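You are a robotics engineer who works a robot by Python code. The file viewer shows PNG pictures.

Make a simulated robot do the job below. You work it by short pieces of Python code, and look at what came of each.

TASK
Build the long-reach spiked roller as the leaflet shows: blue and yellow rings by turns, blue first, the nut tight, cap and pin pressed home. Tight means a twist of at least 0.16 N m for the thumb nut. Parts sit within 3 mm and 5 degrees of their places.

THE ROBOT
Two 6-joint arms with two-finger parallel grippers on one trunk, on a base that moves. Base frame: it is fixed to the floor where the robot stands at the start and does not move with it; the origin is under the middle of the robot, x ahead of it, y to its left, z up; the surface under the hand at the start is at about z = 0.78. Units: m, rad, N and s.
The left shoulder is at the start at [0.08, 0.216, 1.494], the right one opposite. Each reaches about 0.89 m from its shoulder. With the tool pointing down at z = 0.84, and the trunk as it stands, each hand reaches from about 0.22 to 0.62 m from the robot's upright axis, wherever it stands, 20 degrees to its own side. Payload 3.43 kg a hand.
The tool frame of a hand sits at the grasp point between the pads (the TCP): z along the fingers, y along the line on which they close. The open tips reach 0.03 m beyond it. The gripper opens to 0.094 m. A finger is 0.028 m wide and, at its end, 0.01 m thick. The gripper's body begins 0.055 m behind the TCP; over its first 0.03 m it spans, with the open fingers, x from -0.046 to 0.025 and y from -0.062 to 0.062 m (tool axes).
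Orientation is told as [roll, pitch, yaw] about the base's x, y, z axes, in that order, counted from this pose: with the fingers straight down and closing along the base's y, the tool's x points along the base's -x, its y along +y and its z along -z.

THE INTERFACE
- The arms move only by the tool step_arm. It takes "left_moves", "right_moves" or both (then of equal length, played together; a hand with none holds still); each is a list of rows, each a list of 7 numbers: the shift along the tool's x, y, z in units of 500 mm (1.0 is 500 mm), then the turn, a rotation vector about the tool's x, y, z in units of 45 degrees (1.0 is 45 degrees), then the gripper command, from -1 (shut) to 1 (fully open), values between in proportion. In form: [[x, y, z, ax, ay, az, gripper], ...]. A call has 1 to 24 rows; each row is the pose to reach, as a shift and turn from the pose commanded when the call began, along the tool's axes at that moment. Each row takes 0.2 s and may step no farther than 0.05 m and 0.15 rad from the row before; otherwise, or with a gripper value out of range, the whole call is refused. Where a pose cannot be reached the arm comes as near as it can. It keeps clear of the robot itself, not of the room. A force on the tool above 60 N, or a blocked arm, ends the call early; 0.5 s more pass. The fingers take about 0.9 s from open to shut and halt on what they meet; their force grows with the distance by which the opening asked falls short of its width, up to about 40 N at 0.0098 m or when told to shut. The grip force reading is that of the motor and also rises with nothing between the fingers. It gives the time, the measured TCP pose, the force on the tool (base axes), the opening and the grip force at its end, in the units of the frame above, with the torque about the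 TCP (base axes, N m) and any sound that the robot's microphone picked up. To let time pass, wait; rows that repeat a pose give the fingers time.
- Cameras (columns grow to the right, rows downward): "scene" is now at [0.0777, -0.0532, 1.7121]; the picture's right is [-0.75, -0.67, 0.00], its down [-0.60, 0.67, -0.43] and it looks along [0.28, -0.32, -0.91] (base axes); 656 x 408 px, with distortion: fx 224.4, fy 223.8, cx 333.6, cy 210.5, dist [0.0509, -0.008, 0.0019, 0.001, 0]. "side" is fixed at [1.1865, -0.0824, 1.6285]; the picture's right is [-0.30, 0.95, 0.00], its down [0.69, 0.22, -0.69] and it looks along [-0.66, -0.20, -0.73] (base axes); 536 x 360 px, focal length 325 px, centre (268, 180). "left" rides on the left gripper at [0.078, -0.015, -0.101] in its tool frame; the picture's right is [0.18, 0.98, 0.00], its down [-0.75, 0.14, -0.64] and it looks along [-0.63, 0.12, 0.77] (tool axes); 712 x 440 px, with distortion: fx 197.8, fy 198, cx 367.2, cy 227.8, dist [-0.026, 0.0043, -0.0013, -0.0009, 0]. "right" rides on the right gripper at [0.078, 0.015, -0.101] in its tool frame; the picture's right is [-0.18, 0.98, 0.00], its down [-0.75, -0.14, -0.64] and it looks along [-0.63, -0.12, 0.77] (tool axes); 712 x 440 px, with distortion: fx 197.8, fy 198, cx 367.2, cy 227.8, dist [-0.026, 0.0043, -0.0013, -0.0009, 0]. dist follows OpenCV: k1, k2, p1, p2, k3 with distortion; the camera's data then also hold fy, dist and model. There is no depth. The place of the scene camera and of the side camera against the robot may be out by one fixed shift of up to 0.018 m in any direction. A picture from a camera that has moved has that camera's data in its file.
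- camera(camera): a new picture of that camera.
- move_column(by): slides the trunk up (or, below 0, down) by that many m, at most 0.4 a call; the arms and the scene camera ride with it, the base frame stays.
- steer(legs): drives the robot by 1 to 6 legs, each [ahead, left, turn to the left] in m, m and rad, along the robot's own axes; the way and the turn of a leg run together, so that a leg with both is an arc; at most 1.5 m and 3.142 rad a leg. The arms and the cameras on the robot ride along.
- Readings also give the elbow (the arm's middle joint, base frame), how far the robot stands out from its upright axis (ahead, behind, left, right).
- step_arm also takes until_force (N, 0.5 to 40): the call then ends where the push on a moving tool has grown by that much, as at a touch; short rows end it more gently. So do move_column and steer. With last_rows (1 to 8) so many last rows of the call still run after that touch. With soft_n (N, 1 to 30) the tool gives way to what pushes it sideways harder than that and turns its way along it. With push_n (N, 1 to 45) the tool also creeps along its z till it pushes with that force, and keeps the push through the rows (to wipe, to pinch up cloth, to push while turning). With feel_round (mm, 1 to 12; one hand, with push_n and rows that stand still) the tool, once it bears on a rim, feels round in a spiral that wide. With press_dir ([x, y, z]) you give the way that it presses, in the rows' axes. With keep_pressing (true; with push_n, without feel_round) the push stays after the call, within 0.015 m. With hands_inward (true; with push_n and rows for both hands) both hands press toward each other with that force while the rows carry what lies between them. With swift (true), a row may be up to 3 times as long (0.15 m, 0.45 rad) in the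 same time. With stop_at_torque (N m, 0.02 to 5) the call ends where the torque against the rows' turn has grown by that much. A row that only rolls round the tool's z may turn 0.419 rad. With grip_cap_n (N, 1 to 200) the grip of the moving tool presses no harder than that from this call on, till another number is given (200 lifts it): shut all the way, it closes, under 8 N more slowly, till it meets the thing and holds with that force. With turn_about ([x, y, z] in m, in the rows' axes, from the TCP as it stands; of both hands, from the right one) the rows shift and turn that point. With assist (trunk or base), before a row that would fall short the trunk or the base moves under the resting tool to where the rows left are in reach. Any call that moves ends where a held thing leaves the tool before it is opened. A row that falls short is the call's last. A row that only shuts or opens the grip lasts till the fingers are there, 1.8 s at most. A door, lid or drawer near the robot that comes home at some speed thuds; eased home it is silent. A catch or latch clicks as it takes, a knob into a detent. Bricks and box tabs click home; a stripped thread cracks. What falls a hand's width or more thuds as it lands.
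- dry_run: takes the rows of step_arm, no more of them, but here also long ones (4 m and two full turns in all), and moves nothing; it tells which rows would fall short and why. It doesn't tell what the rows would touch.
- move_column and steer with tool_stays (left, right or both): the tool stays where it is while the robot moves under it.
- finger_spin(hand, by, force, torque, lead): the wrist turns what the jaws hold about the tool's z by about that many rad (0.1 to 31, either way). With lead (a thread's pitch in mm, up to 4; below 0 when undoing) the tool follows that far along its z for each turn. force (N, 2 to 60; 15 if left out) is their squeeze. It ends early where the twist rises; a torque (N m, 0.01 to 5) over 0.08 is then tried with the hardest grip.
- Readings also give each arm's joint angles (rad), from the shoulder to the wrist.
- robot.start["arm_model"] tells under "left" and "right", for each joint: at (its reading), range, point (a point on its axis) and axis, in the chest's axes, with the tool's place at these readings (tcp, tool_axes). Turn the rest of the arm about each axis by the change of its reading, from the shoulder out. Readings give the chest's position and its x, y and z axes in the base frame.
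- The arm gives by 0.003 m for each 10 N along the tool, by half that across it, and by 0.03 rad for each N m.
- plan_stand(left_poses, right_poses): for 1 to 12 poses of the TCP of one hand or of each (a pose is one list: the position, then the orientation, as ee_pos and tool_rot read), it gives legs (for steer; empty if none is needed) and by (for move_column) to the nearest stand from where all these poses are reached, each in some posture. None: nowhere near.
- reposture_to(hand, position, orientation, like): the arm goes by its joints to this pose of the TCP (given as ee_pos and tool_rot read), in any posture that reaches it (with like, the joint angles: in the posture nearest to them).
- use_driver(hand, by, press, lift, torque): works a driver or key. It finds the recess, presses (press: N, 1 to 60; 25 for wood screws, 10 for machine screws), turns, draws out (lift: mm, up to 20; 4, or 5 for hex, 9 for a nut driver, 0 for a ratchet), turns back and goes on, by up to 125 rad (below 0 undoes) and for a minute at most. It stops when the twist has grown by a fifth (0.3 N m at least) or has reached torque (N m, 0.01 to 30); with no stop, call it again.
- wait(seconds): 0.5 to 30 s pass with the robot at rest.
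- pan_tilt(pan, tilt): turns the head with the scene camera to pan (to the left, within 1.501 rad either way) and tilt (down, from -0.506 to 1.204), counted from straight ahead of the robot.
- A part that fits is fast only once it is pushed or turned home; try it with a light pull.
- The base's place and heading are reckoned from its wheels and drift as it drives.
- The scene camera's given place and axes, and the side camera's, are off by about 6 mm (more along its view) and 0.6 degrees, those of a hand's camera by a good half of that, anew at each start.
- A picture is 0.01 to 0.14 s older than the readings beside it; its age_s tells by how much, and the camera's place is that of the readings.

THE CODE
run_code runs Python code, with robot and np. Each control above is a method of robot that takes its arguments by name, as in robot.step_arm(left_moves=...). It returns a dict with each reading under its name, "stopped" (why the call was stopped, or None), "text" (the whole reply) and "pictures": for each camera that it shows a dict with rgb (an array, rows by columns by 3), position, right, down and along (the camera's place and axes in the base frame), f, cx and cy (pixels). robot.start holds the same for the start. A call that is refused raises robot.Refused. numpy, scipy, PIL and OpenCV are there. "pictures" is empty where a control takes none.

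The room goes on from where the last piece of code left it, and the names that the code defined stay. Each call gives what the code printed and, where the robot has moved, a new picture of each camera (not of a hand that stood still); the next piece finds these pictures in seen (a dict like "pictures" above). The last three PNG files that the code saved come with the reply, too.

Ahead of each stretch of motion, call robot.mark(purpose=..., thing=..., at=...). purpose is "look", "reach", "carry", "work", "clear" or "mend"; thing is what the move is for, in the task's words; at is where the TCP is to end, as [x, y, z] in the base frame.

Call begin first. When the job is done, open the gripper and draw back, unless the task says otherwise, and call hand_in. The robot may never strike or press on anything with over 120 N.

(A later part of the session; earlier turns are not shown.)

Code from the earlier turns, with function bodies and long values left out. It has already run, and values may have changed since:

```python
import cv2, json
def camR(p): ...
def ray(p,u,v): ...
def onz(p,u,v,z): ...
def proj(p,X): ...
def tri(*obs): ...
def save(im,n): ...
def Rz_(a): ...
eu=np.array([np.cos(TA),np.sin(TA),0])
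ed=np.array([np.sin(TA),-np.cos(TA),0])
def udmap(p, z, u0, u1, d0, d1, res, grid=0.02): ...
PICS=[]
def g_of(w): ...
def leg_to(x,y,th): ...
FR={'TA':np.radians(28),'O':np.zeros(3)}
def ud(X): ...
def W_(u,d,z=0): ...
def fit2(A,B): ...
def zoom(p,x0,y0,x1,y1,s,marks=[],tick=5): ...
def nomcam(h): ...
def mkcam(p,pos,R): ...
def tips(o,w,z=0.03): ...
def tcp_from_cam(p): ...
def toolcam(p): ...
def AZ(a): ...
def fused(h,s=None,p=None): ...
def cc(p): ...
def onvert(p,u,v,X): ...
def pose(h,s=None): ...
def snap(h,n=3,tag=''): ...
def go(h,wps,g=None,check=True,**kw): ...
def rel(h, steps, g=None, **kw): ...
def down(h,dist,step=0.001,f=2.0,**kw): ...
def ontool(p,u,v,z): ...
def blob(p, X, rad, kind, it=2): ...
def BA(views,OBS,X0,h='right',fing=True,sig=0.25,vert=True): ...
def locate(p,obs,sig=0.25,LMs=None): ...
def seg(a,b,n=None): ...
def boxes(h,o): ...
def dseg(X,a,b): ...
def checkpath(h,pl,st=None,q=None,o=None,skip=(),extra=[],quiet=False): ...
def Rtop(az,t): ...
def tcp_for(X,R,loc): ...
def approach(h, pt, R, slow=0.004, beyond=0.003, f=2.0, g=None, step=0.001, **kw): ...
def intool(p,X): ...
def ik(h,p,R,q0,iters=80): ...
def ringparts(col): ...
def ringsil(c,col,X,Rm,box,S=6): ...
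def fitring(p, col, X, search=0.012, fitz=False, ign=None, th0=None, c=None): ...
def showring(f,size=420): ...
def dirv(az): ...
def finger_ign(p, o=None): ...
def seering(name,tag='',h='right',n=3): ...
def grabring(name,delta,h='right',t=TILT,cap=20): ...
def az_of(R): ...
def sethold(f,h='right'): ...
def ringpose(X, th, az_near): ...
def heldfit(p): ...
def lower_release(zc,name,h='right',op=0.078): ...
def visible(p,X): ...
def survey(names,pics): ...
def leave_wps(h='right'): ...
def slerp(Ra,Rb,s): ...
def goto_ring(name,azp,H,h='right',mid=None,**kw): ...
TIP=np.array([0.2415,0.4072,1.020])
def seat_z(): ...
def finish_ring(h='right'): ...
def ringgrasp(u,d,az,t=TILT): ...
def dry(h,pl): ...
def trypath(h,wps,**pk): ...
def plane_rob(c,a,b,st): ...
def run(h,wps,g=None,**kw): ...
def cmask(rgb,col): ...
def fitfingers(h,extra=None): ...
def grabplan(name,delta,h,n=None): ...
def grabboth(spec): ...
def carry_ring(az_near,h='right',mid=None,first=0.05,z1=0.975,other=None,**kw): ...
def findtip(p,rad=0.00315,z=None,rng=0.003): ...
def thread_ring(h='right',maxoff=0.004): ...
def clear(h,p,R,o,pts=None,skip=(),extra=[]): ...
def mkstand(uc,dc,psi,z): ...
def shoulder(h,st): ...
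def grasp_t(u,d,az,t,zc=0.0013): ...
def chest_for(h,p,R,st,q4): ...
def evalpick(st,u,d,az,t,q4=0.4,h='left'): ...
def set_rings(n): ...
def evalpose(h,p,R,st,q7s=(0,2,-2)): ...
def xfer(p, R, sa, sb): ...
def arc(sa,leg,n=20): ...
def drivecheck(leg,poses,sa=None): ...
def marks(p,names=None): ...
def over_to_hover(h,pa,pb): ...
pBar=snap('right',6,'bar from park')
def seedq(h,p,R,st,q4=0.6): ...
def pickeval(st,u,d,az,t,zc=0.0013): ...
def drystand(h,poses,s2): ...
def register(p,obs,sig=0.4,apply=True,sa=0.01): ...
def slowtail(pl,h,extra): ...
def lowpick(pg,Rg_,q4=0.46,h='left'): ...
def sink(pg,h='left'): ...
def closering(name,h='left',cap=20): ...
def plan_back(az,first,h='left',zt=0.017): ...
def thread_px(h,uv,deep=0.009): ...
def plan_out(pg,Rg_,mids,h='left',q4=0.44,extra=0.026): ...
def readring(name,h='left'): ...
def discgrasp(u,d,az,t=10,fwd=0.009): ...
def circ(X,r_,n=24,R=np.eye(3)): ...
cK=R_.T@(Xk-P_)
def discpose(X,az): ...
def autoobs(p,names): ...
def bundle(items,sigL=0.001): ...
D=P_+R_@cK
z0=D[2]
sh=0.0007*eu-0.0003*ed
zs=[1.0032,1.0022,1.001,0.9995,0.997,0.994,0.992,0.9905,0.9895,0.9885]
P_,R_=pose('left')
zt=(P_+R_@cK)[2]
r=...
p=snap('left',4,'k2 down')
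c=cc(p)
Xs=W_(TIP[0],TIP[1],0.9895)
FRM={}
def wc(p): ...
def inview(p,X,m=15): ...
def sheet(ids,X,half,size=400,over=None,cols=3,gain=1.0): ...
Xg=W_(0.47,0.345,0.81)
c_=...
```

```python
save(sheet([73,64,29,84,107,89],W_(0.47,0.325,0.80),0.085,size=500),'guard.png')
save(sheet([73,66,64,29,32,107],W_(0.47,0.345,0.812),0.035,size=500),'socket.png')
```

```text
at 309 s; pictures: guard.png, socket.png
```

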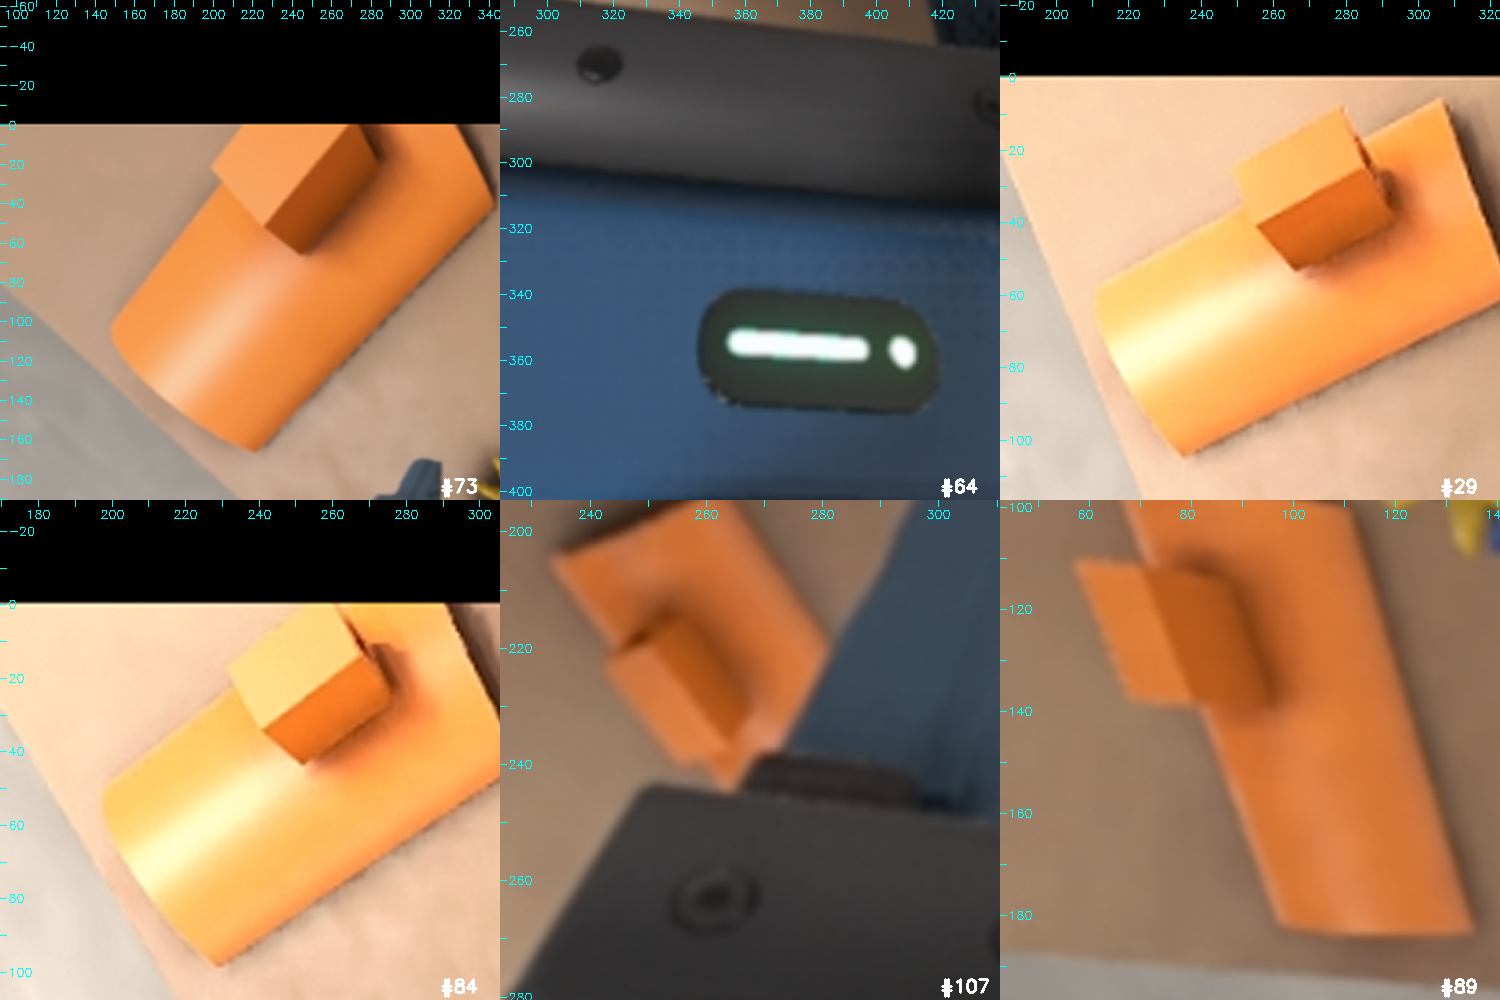

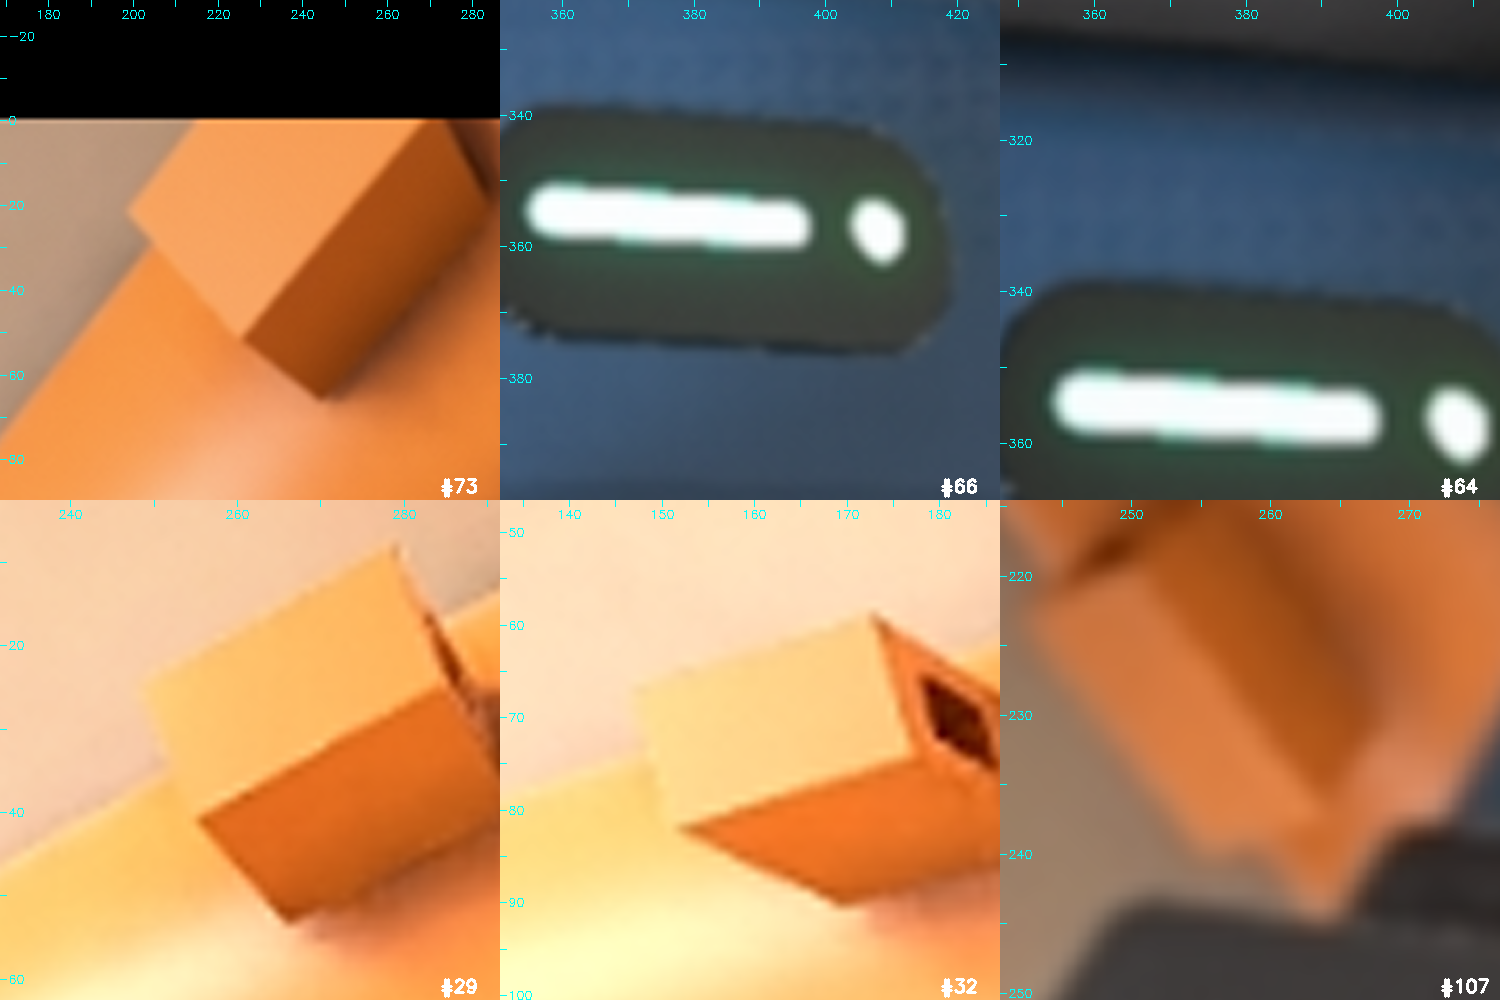

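```python
def T(**ob):
    X,res=tri(*[(wc(PICS[int(k[1:])]),*v) for k,v in ob.items()]); return ud(X).round(4),np.abs(res).max()
print('top nr',T(p73=(226,51.8),p29=(255.3,40.8),p32=(151.8,82),p89=(80.5,139),p107=(263.5,237)))
print('top nl',T(p73=(198.5,21),p29=(248.5,25.3),p32=(147,66.8),p89=(68,138),p107=(255.5,240.5)))
print('top fl',T(p29=(278.8,8),p32=(172.8,58.8),p107=(242.5,222),p89=(57.5,110.5)))
print('top fr',T(p29=(285,24.8),p32=(177.3,74),p107=(250,218.5),p89=(70.8,112)))
print('bot nr',T(p73=(244.5,66),p29=(266.2,53.2),p32=(169.5,90.5),p89=(96,139.5)))
print('shell nr',T(p73=(221,166),p29=(235,104.3),p84=(229,98.5),p89=(135.3,183.5)))
print('shell fr',ud(onz(wc(PICS[73]),343,41,0.782)),'fl',ud(onz(wc(PICS[107]),233.3,205,0.782)))
save(sheet([32,1,79,34,21,3],W_(0.47,0.335,0.812),0.06,size=500),'socket.png')
pRn=snap('right',4,'stand2 park'); save(np.hstack([zoom(pRn,0,0,110,110,6),zoom(PICS[32],160,45,215,100,12)]),'g2.png')
```

```text
top nr (array([0.4589, 0.3383, 0.8212]), np.float64(1.9))
top nl (array([0.4767, 0.3376, 0.8216]), np.float64(1.6))
top fl (array([0.4755, 0.3779, 0.8224]), np.float64(1.9))
top fr (array([0.4588, 0.3782, 0.8216]), np.float64(1.9))
bot nr (array([0.4581, 0.3385, 0.8006]), np.float64(1.4))
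shell nr (array([0.4327, 0.2635, 0.7827]), np.float64(1.1))
shell fr [0.4344 0.4044 0.782 ] fl [0.5012 0.4043 0.782 ]
at 309 s; pictures: socket.png, g2.png
```

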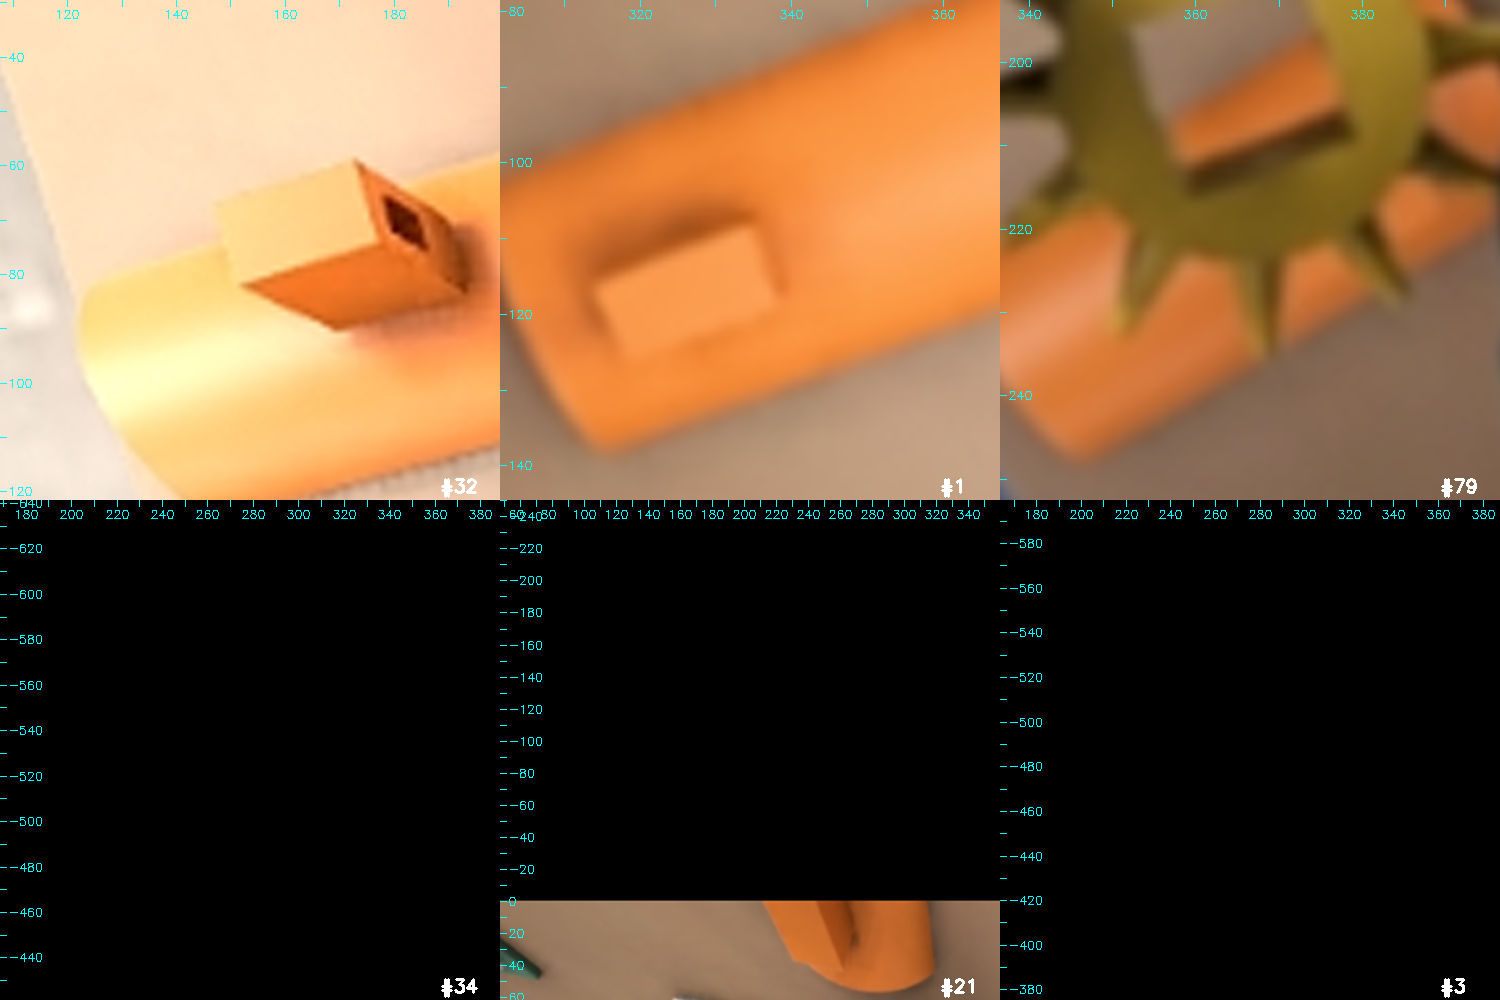

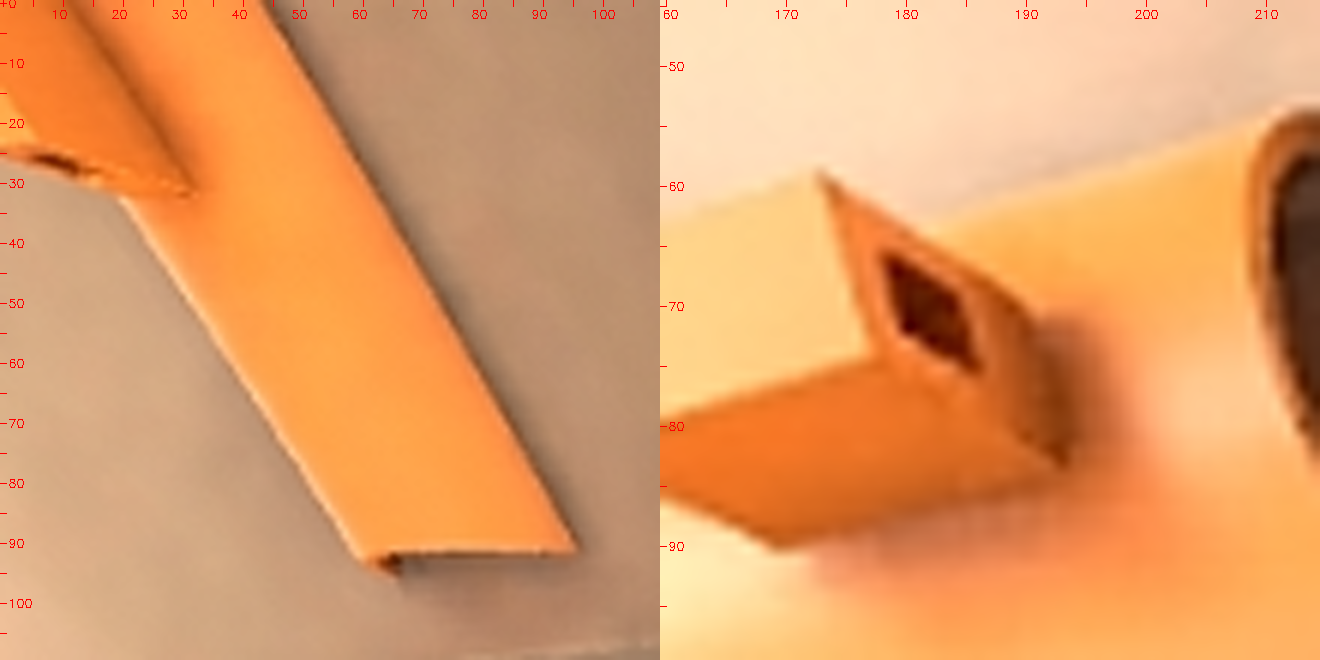

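```python
def handmask(uv):
    x,y=uv; return (y>225 and 150<x<570) or (165<y<=250 and (235<x<335 or 395<x<480))
def views(X,n=14):
    c_=[(round(float(inview(p,X)[2]),3),i,p['hand'][0],ud(wc(p)['position']).round(2).tolist()) for i,p in enumerate(PICS) if inview(p,X,8)[0] and not handmask(inview(p,X)[1])]
    return sorted(c_)[:n]
for nm_,X in (('handle mouth',W_(-0.025,0.505,0.79)),('pin',W_(-0.008,0.6,0.82)),('nut',W_(0.082,0.595,0.795)),('cap',W_(0.182,0.611,0.795))):
    print(nm_); [print('   ',v) for v in views(X,16)]
print([(i,ud(wc(p)['position']).round(2).tolist()) for i,p in enumerate(PICS) if inview(p,W_(-0.025,0.505,0.79),8)[0] and not handmask(inview(p,W_(-0.025,0.505,0.79))[1]) and ud(wc(p)['position'])[0]<-0.03])
```

```text
handle mouth
    (0.221, 48, 'r', [-0.1, 0.65, 0.94])
    (0.241, 47, 'r', [-0.1, 0.65, 0.97])
    (0.403, 86, 'r', [0.06, 0.42, 1.17])
    (0.44, 89, 'l', [0.01, 0.35, 1.2])
    (0.445, 74, 'l', [0.37, 0.36, 0.94])
    (0.45, 105, 'l', [0.22, 0.47, 1.16])
    (0.456, 73, 'l', [0.37, 0.36, 0.97])
    (0.46, 104, 'l', [0.22, 0.47, 1.18])
    (0.469, 99, 'l', [0.23, 0.46, 1.18])
    (0.536, 97, 'l', [0.41, 0.78, 0.93])
    (0.537, 98, 'l', [0.42, 0.78, 0.93])
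    (0.675, 92, 'l', [0.59, 0.75, 0.93])
    (0.68, 91, 'l', [0.59, 0.75, 0.95])
    (0.69, 90, 'l', [0.59, 0.75, 0.98])
    (0.779, 103, 'l', [0.71, 0.73, 0.93])
    (0.794, 102, 'l', [0.71, 0.73, 0.99])
pin
    (0.29, 0, 'r', [0.04, 0.59, 1.11])
    (0.29, 4, 'r', [0.03, 0.59, 1.11])
    (0.394, 29, 'r', [0.25, 0.43, 1.06])
    (0.395, 28, 'r', [0.25, 0.43, 1.06])
    (0.405, 86, 'r', [0.06, 0.42, 1.17])
    (0.497, 68, 'l', [0.27, 0.42, 1.19])
    (0.628, 91, 'l', [0.59, 0.75, 0.95])
    (0.72, 3, 'l', [0.54, 0.27, 1.14])
    (0.748, 102, 'l', [0.71, 0.73, 0.99])
nut
    (0.133, 8, 'r', [0.06, 0.58, 0.93])
    (0.133, 9, 'r', [0.06, 0.58, 0.93])
    (0.14, 7, 'r', [0.06, 0.58, 0.93])
    (0.171, 6, 'r', [0.06, 0.59, 0.96])
    (0.25, 10, 'r', [0.06, 0.58, 1.04])
    (0.274, 5, 'r', [0.06, 0.59, 1.07])
    (0.315, 0, 'r', [0.04, 0.59, 1.11])
    (0.317, 4, 'r', [0.03, 0.59, 1.11])
    (0.364, 17, 'r', [0.16, 0.39, 1.09])
    (0.365, 16, 'r', [0.16, 0.39, 1.09])
    (0.394, 84, 'r', [0.27, 0.43, 1.1])
    (0.397, 72, 'l', [0.27, 0.42, 1.1])
    (0.401, 15, 'r', [0.16, 0.39, 1.13])
    (0.41, 73, 'l', [0.37, 0.36, 0.97])
    (0.417, 14, 'r', [0.16, 0.39, 1.15])
    (0.421, 86, 'r', [0.06, 0.42, 1.17])
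cap
    (0.209, 6, 'r', [0.06, 0.59, 0.96])
    (0.279, 10, 'r', [0.06, 0.58, 1.04])
    (0.299, 5, 'r', [0.06, 0.59, 1.07])
    (0.333, 29, 'r', [0.25, 0.43, 1.06])
    (0.334, 28, 'r', [0.25, 0.43, 1.06])
    (0.345, 0, 'r', [0.04, 0.59, 1.11])
    (0.358, 73, 'l', [0.37, 0.36, 0.97])
    (0.365, 84, 'r', [0.27, 0.43, 1.1])
    (0.366, 16, 'r', [0.16, 0.39, 1.09])
    (0.366, 17, 'r', [0.16, 0.39, 1.09])
    (0.368, 72, 'l', [0.27, 0.42, 1.1])
    (0.369, 51, 'r', [0.27, 0.42, 1.1])
    (0.37, 62, 'r', [0.27, 0.42, 1.1])
    (0.37, 77, 'r', [0.27, 0.42, 1.1])
    (0.376, 88, 'l', [0.28, 0.41, 1.1])
    (0.384, 38, 'r', [0.25, 0.42, 1.12])
[(47, [-0.1, 0.65, 0.97]), (48, [-0.1, 0.65, 0.94])]
at 309 s; pictures: none, as the robot has not moved
```

```python
save(sheet([48,47,86,89,107,4],W_(0.03,0.505,0.79),0.08,size=500),'handle.png')
save(np.vstack([sheet([48,47,4],W_(-0.025,0.505,0.79),0.03,size=500),sheet([4,29,86],W_(-0.008,0.6,0.815),0.035,size=500)]),'mouth.png')
save(np.vstack([sheet([8,29,73],W_(0.082,0.595,0.795),0.025,size=500),sheet([6,29,73],W_(0.184,0.598,0.795),0.03,size=500)]),'nutcap.png')
```

```text
at 309 s; pictures: handle.png, mouth.png, nutcap.png
```

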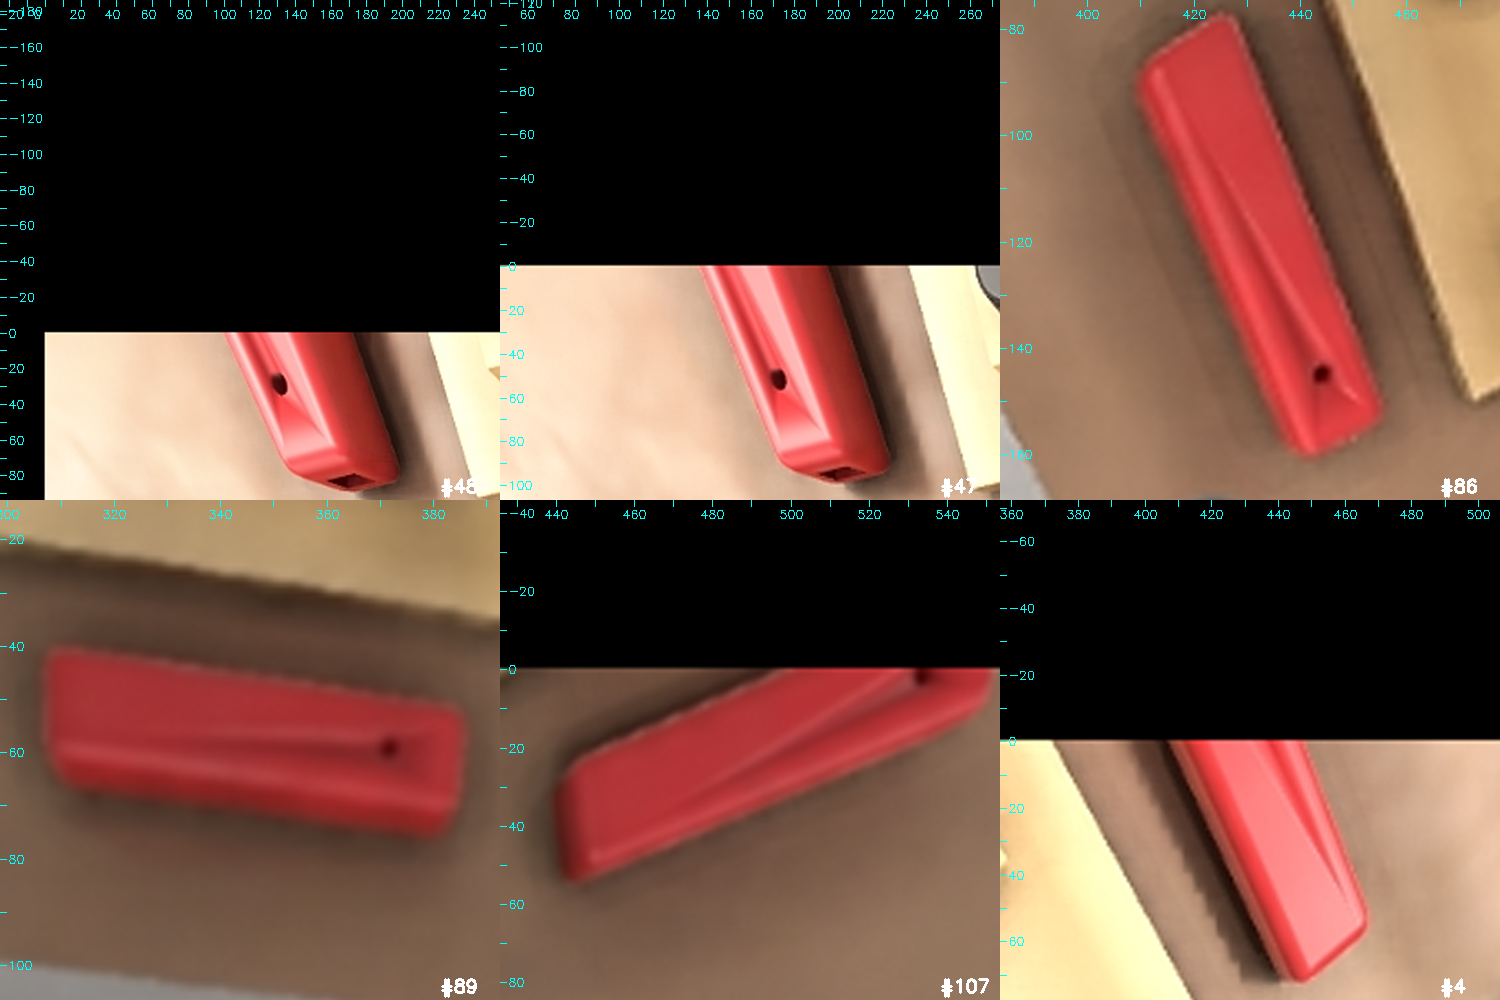

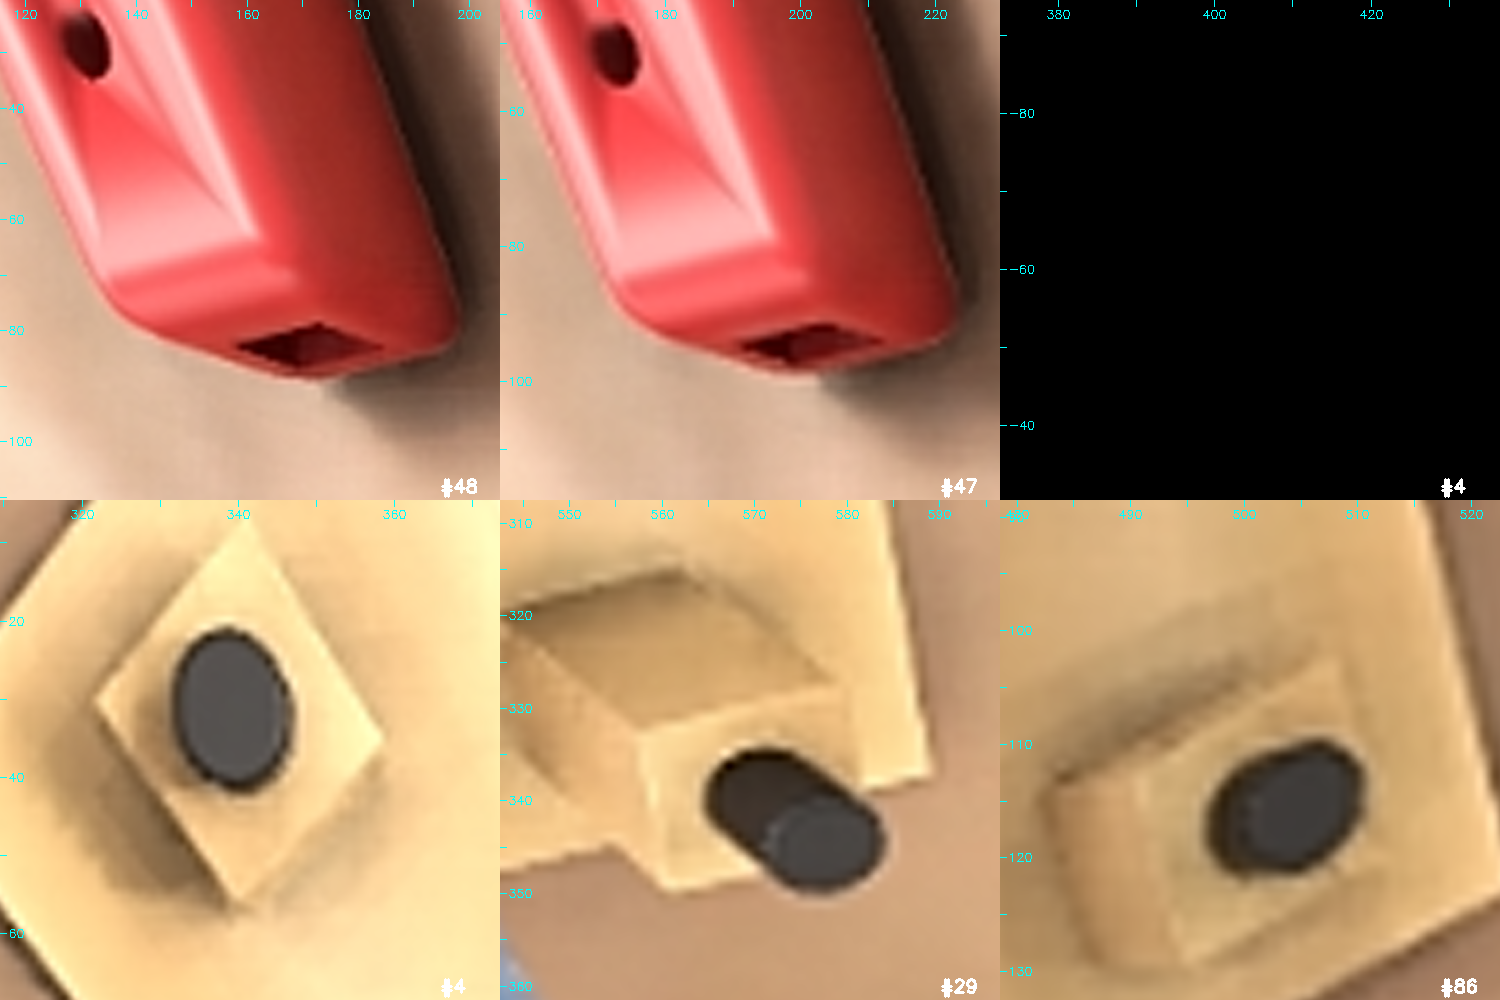

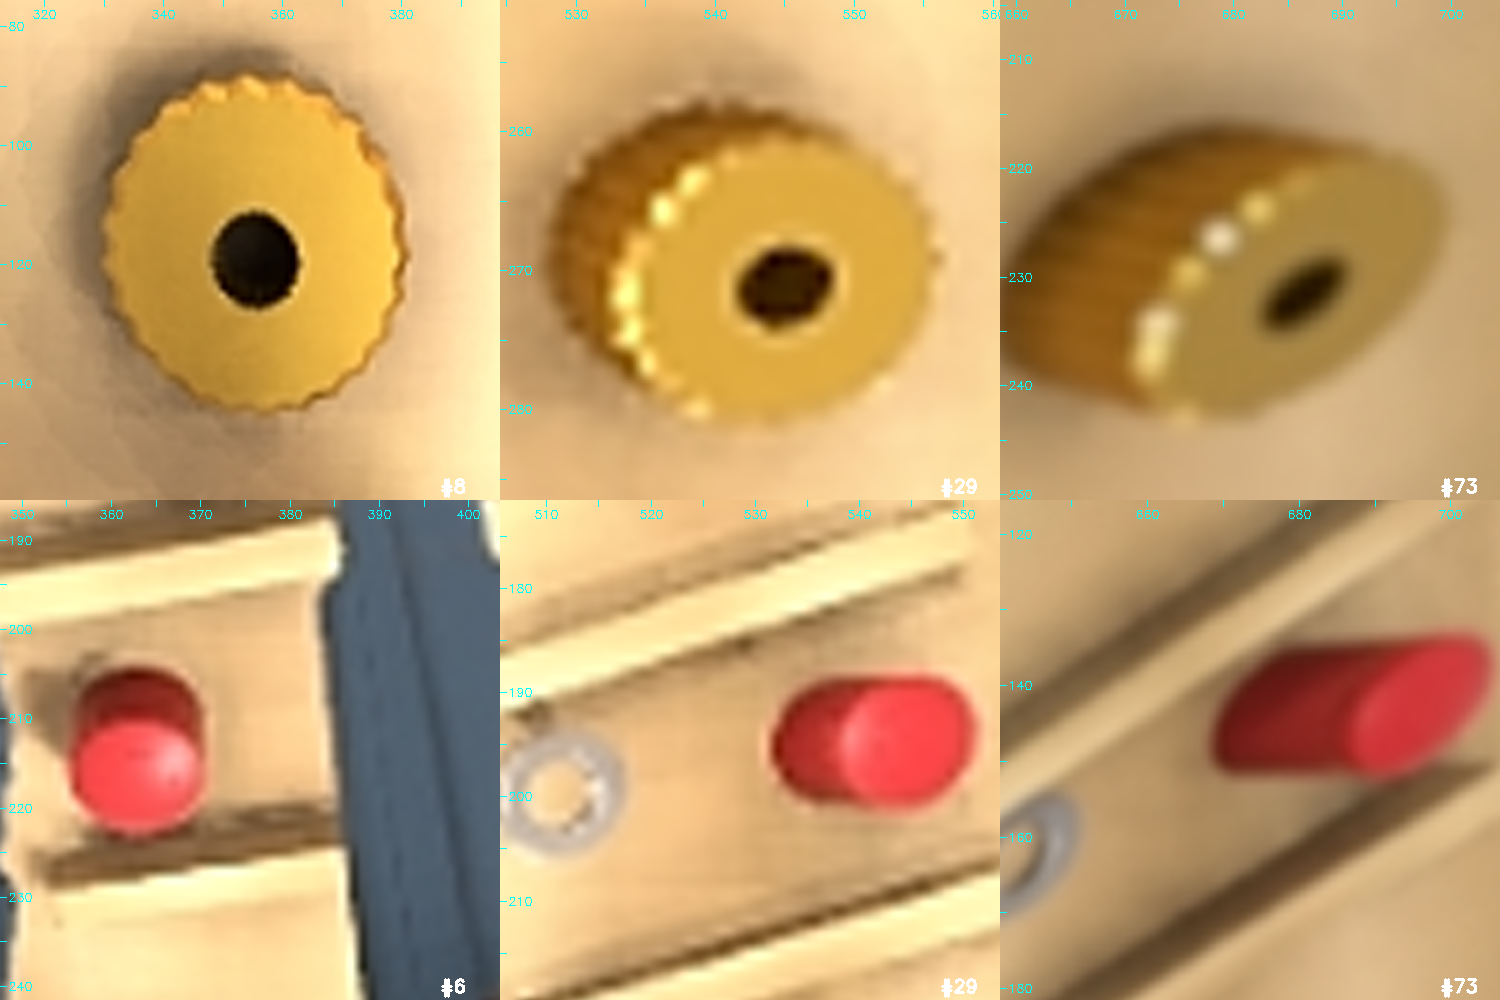

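```python
print('handle hole',T(p48=(131,29),p47=(173,51.5),p86=(444,144.7),p89=(371.6,59.3),p107=(533,1.5)))
print('pin top',T(p4=(339.3,31.5),p29=(577.8,344.5),p86=(505.6,115.2)))
print('block top',T(p29=(557.3,332.5),p86=(490.3,112.8),p4=(340.5,57)),T(p29=(579.8,327),p86=(508,102.3),p4=(321.5,30)))
print('cap top',T(p6=(362.8,216.4),p29=(544.6,194.9),p73=(696,142.7)))
print('nut top',T(p8=(355.6,119.3),p29=(545,271.2),p73=(686.4,231.6)))
print('washer',T(p29=(511.3,199.6),p82=(469.5,163.2),p99=(358,17)))
def boxl(u0,u1,d0,d1,z0,z1,colr=(0,255,0)):
    L=[]
    for z in (z0,z1): L.append(([W_(u0,d0,z),W_(u1,d0,z),W_(u1,d1,z),W_(u0,d1,z),W_(u0,d0,z)],colr))
    for a in (u0,u1):
        for b in (d0,d1): L.append(([W_(a,b,z0),W_(a,b,z1)],colr))
    return [(np.concatenate([np.linspace(s[i],s[i+1],8) for i in range(len(s)-1)]),c_) for s,c_ in L]
def cl(u,d,z,r_,colr=(0,255,0)): x=circ(W_(u,d,z),r_,32); return [(np.r_[x,x[:1]],colr)]
save(udmap(wc(PICS[86]),0.80,-0.06,0.12,0.47,0.55,0.00015,0.01),'htop.png')
```

```text
handle hole (array([-0.0115,  0.5068,  0.8028]), np.float64(1.7))
pin top (array([-0.0131,  0.599 ,  0.8251]), np.float64(1.0))
block top (array([-0.0054,  0.6003,  0.7981]), np.float64(15.1)) (array([-0.0133,  0.6176,  0.8046]), np.float64(16.9))
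cap top (array([0.1807, 0.6119, 0.7984]), np.float64(1.0))
nut top (array([0.0812, 0.5941, 0.7991]), np.float64(1.3))
washer (array([0.1849, 0.5776, 0.7879]), np.float64(0.9))
at 309 s; pictures: htop.png
```

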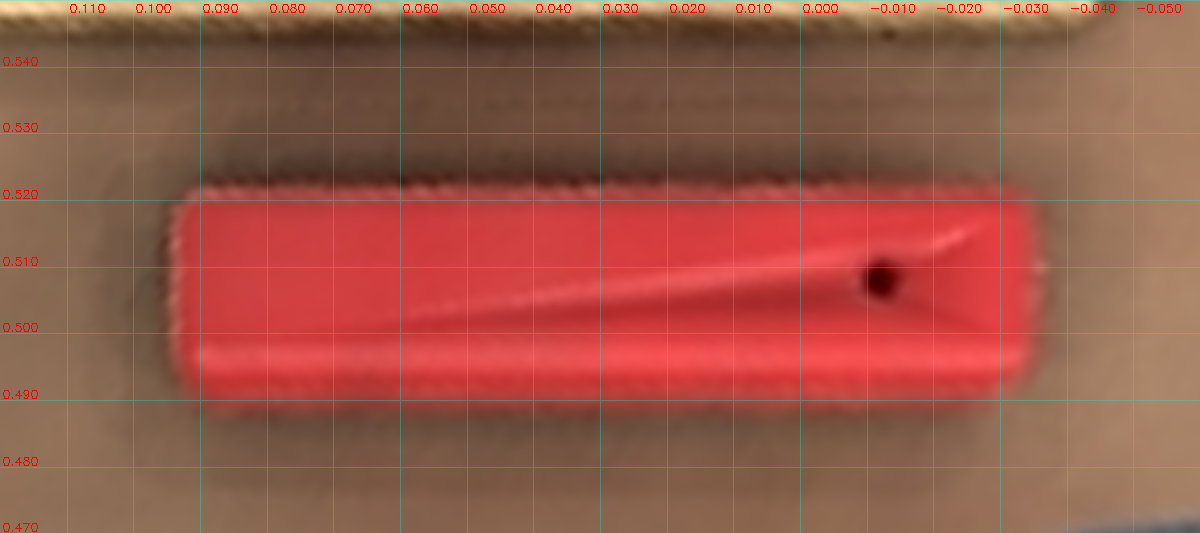

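```python
def onplane(c,uv,X0,n):
    d=ray(c,*uv); o=np.array(c['position']); return o+d*((X0-o)@n)/(d@n)
for i,cs in ((48,[(157.8,82.8),(172.5,78.3),(184.5,82.8),(170,86.5)]),(47,[(191,94.7),(204,91),(212.3,94),(199,97.3)])):
    c=wc(PICS[i]); print(i,'hole',ud(onz(c,*{48:(131,29),47:(173,51.5)}[i],0.804)))
    for um in (-0.0355,-0.0365): print('   ',um,[ud(onplane(c,uv,W_(um,0.5,0.79),eu))[1:].round(4).tolist() for uv in cs])
ov=boxl(-0.0365,0.0935,0.4925,0.5215,0.78,0.804)
A=sheet([48,86,89],W_(0.0,0.505,0.79),0.06,size=500,over=ov)
ov=cl(-0.0131,0.599,0.8251,0.007)+cl(-0.0131,0.599,0.8151,0.007)+boxl(-0.0131-0.014,-0.0131+0.014,0.599-0.014,0.599+0.014,0.787,0.811,(0,0,255))
B=sheet([4,29,86],W_(-0.012,0.6,0.812),0.035,size=500,over=ov); save(np.vstack([A,B]),'fit1.png')
ov=cl(0.0812,0.5941,0.7991,0.015)+cl(0.0812,0.5941,0.7871,0.015)+cl(0.0812,0.5941,0.7991,0.004)
A=sheet([8,29,73],W_(0.082,0.595,0.795),0.025,size=500,over=ov)
ov=cl(0.1807,0.6119,0.7991,0.0075)+cl(0.1807,0.6119,0.7871,0.0075)+cl(0.1849,0.5776,0.7885,0.008)
B=sheet([6,29,73],W_(0.184,0.598,0.795),0.03,size=500,over=ov); save(np.vstack([A,B]),'fit2.png')
```

```text
48 hole [-0.0119  0.5085  0.804 ]
    -0.0355 [[0.5028, 0.7951], [0.5155, 0.7962], [0.5155, 0.7876], [0.5033, 0.7873]]
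    -0.0365 [[0.5049, 0.7973], [0.5174, 0.7983], [0.5174, 0.7898], [0.5053, 0.7895]]
47 hole [-0.0114  0.5091  0.804 ]
    -0.0355 [[0.5035, 0.7956], [0.5163, 0.7965], [0.5163, 0.7883], [0.5034, 0.788]]
    -0.0365 [[0.5056, 0.7981], [0.5182, 0.799], [0.5182, 0.7909], [0.5055, 0.7906]]
at 309 s; pictures: fit1.png, fit2.png
```

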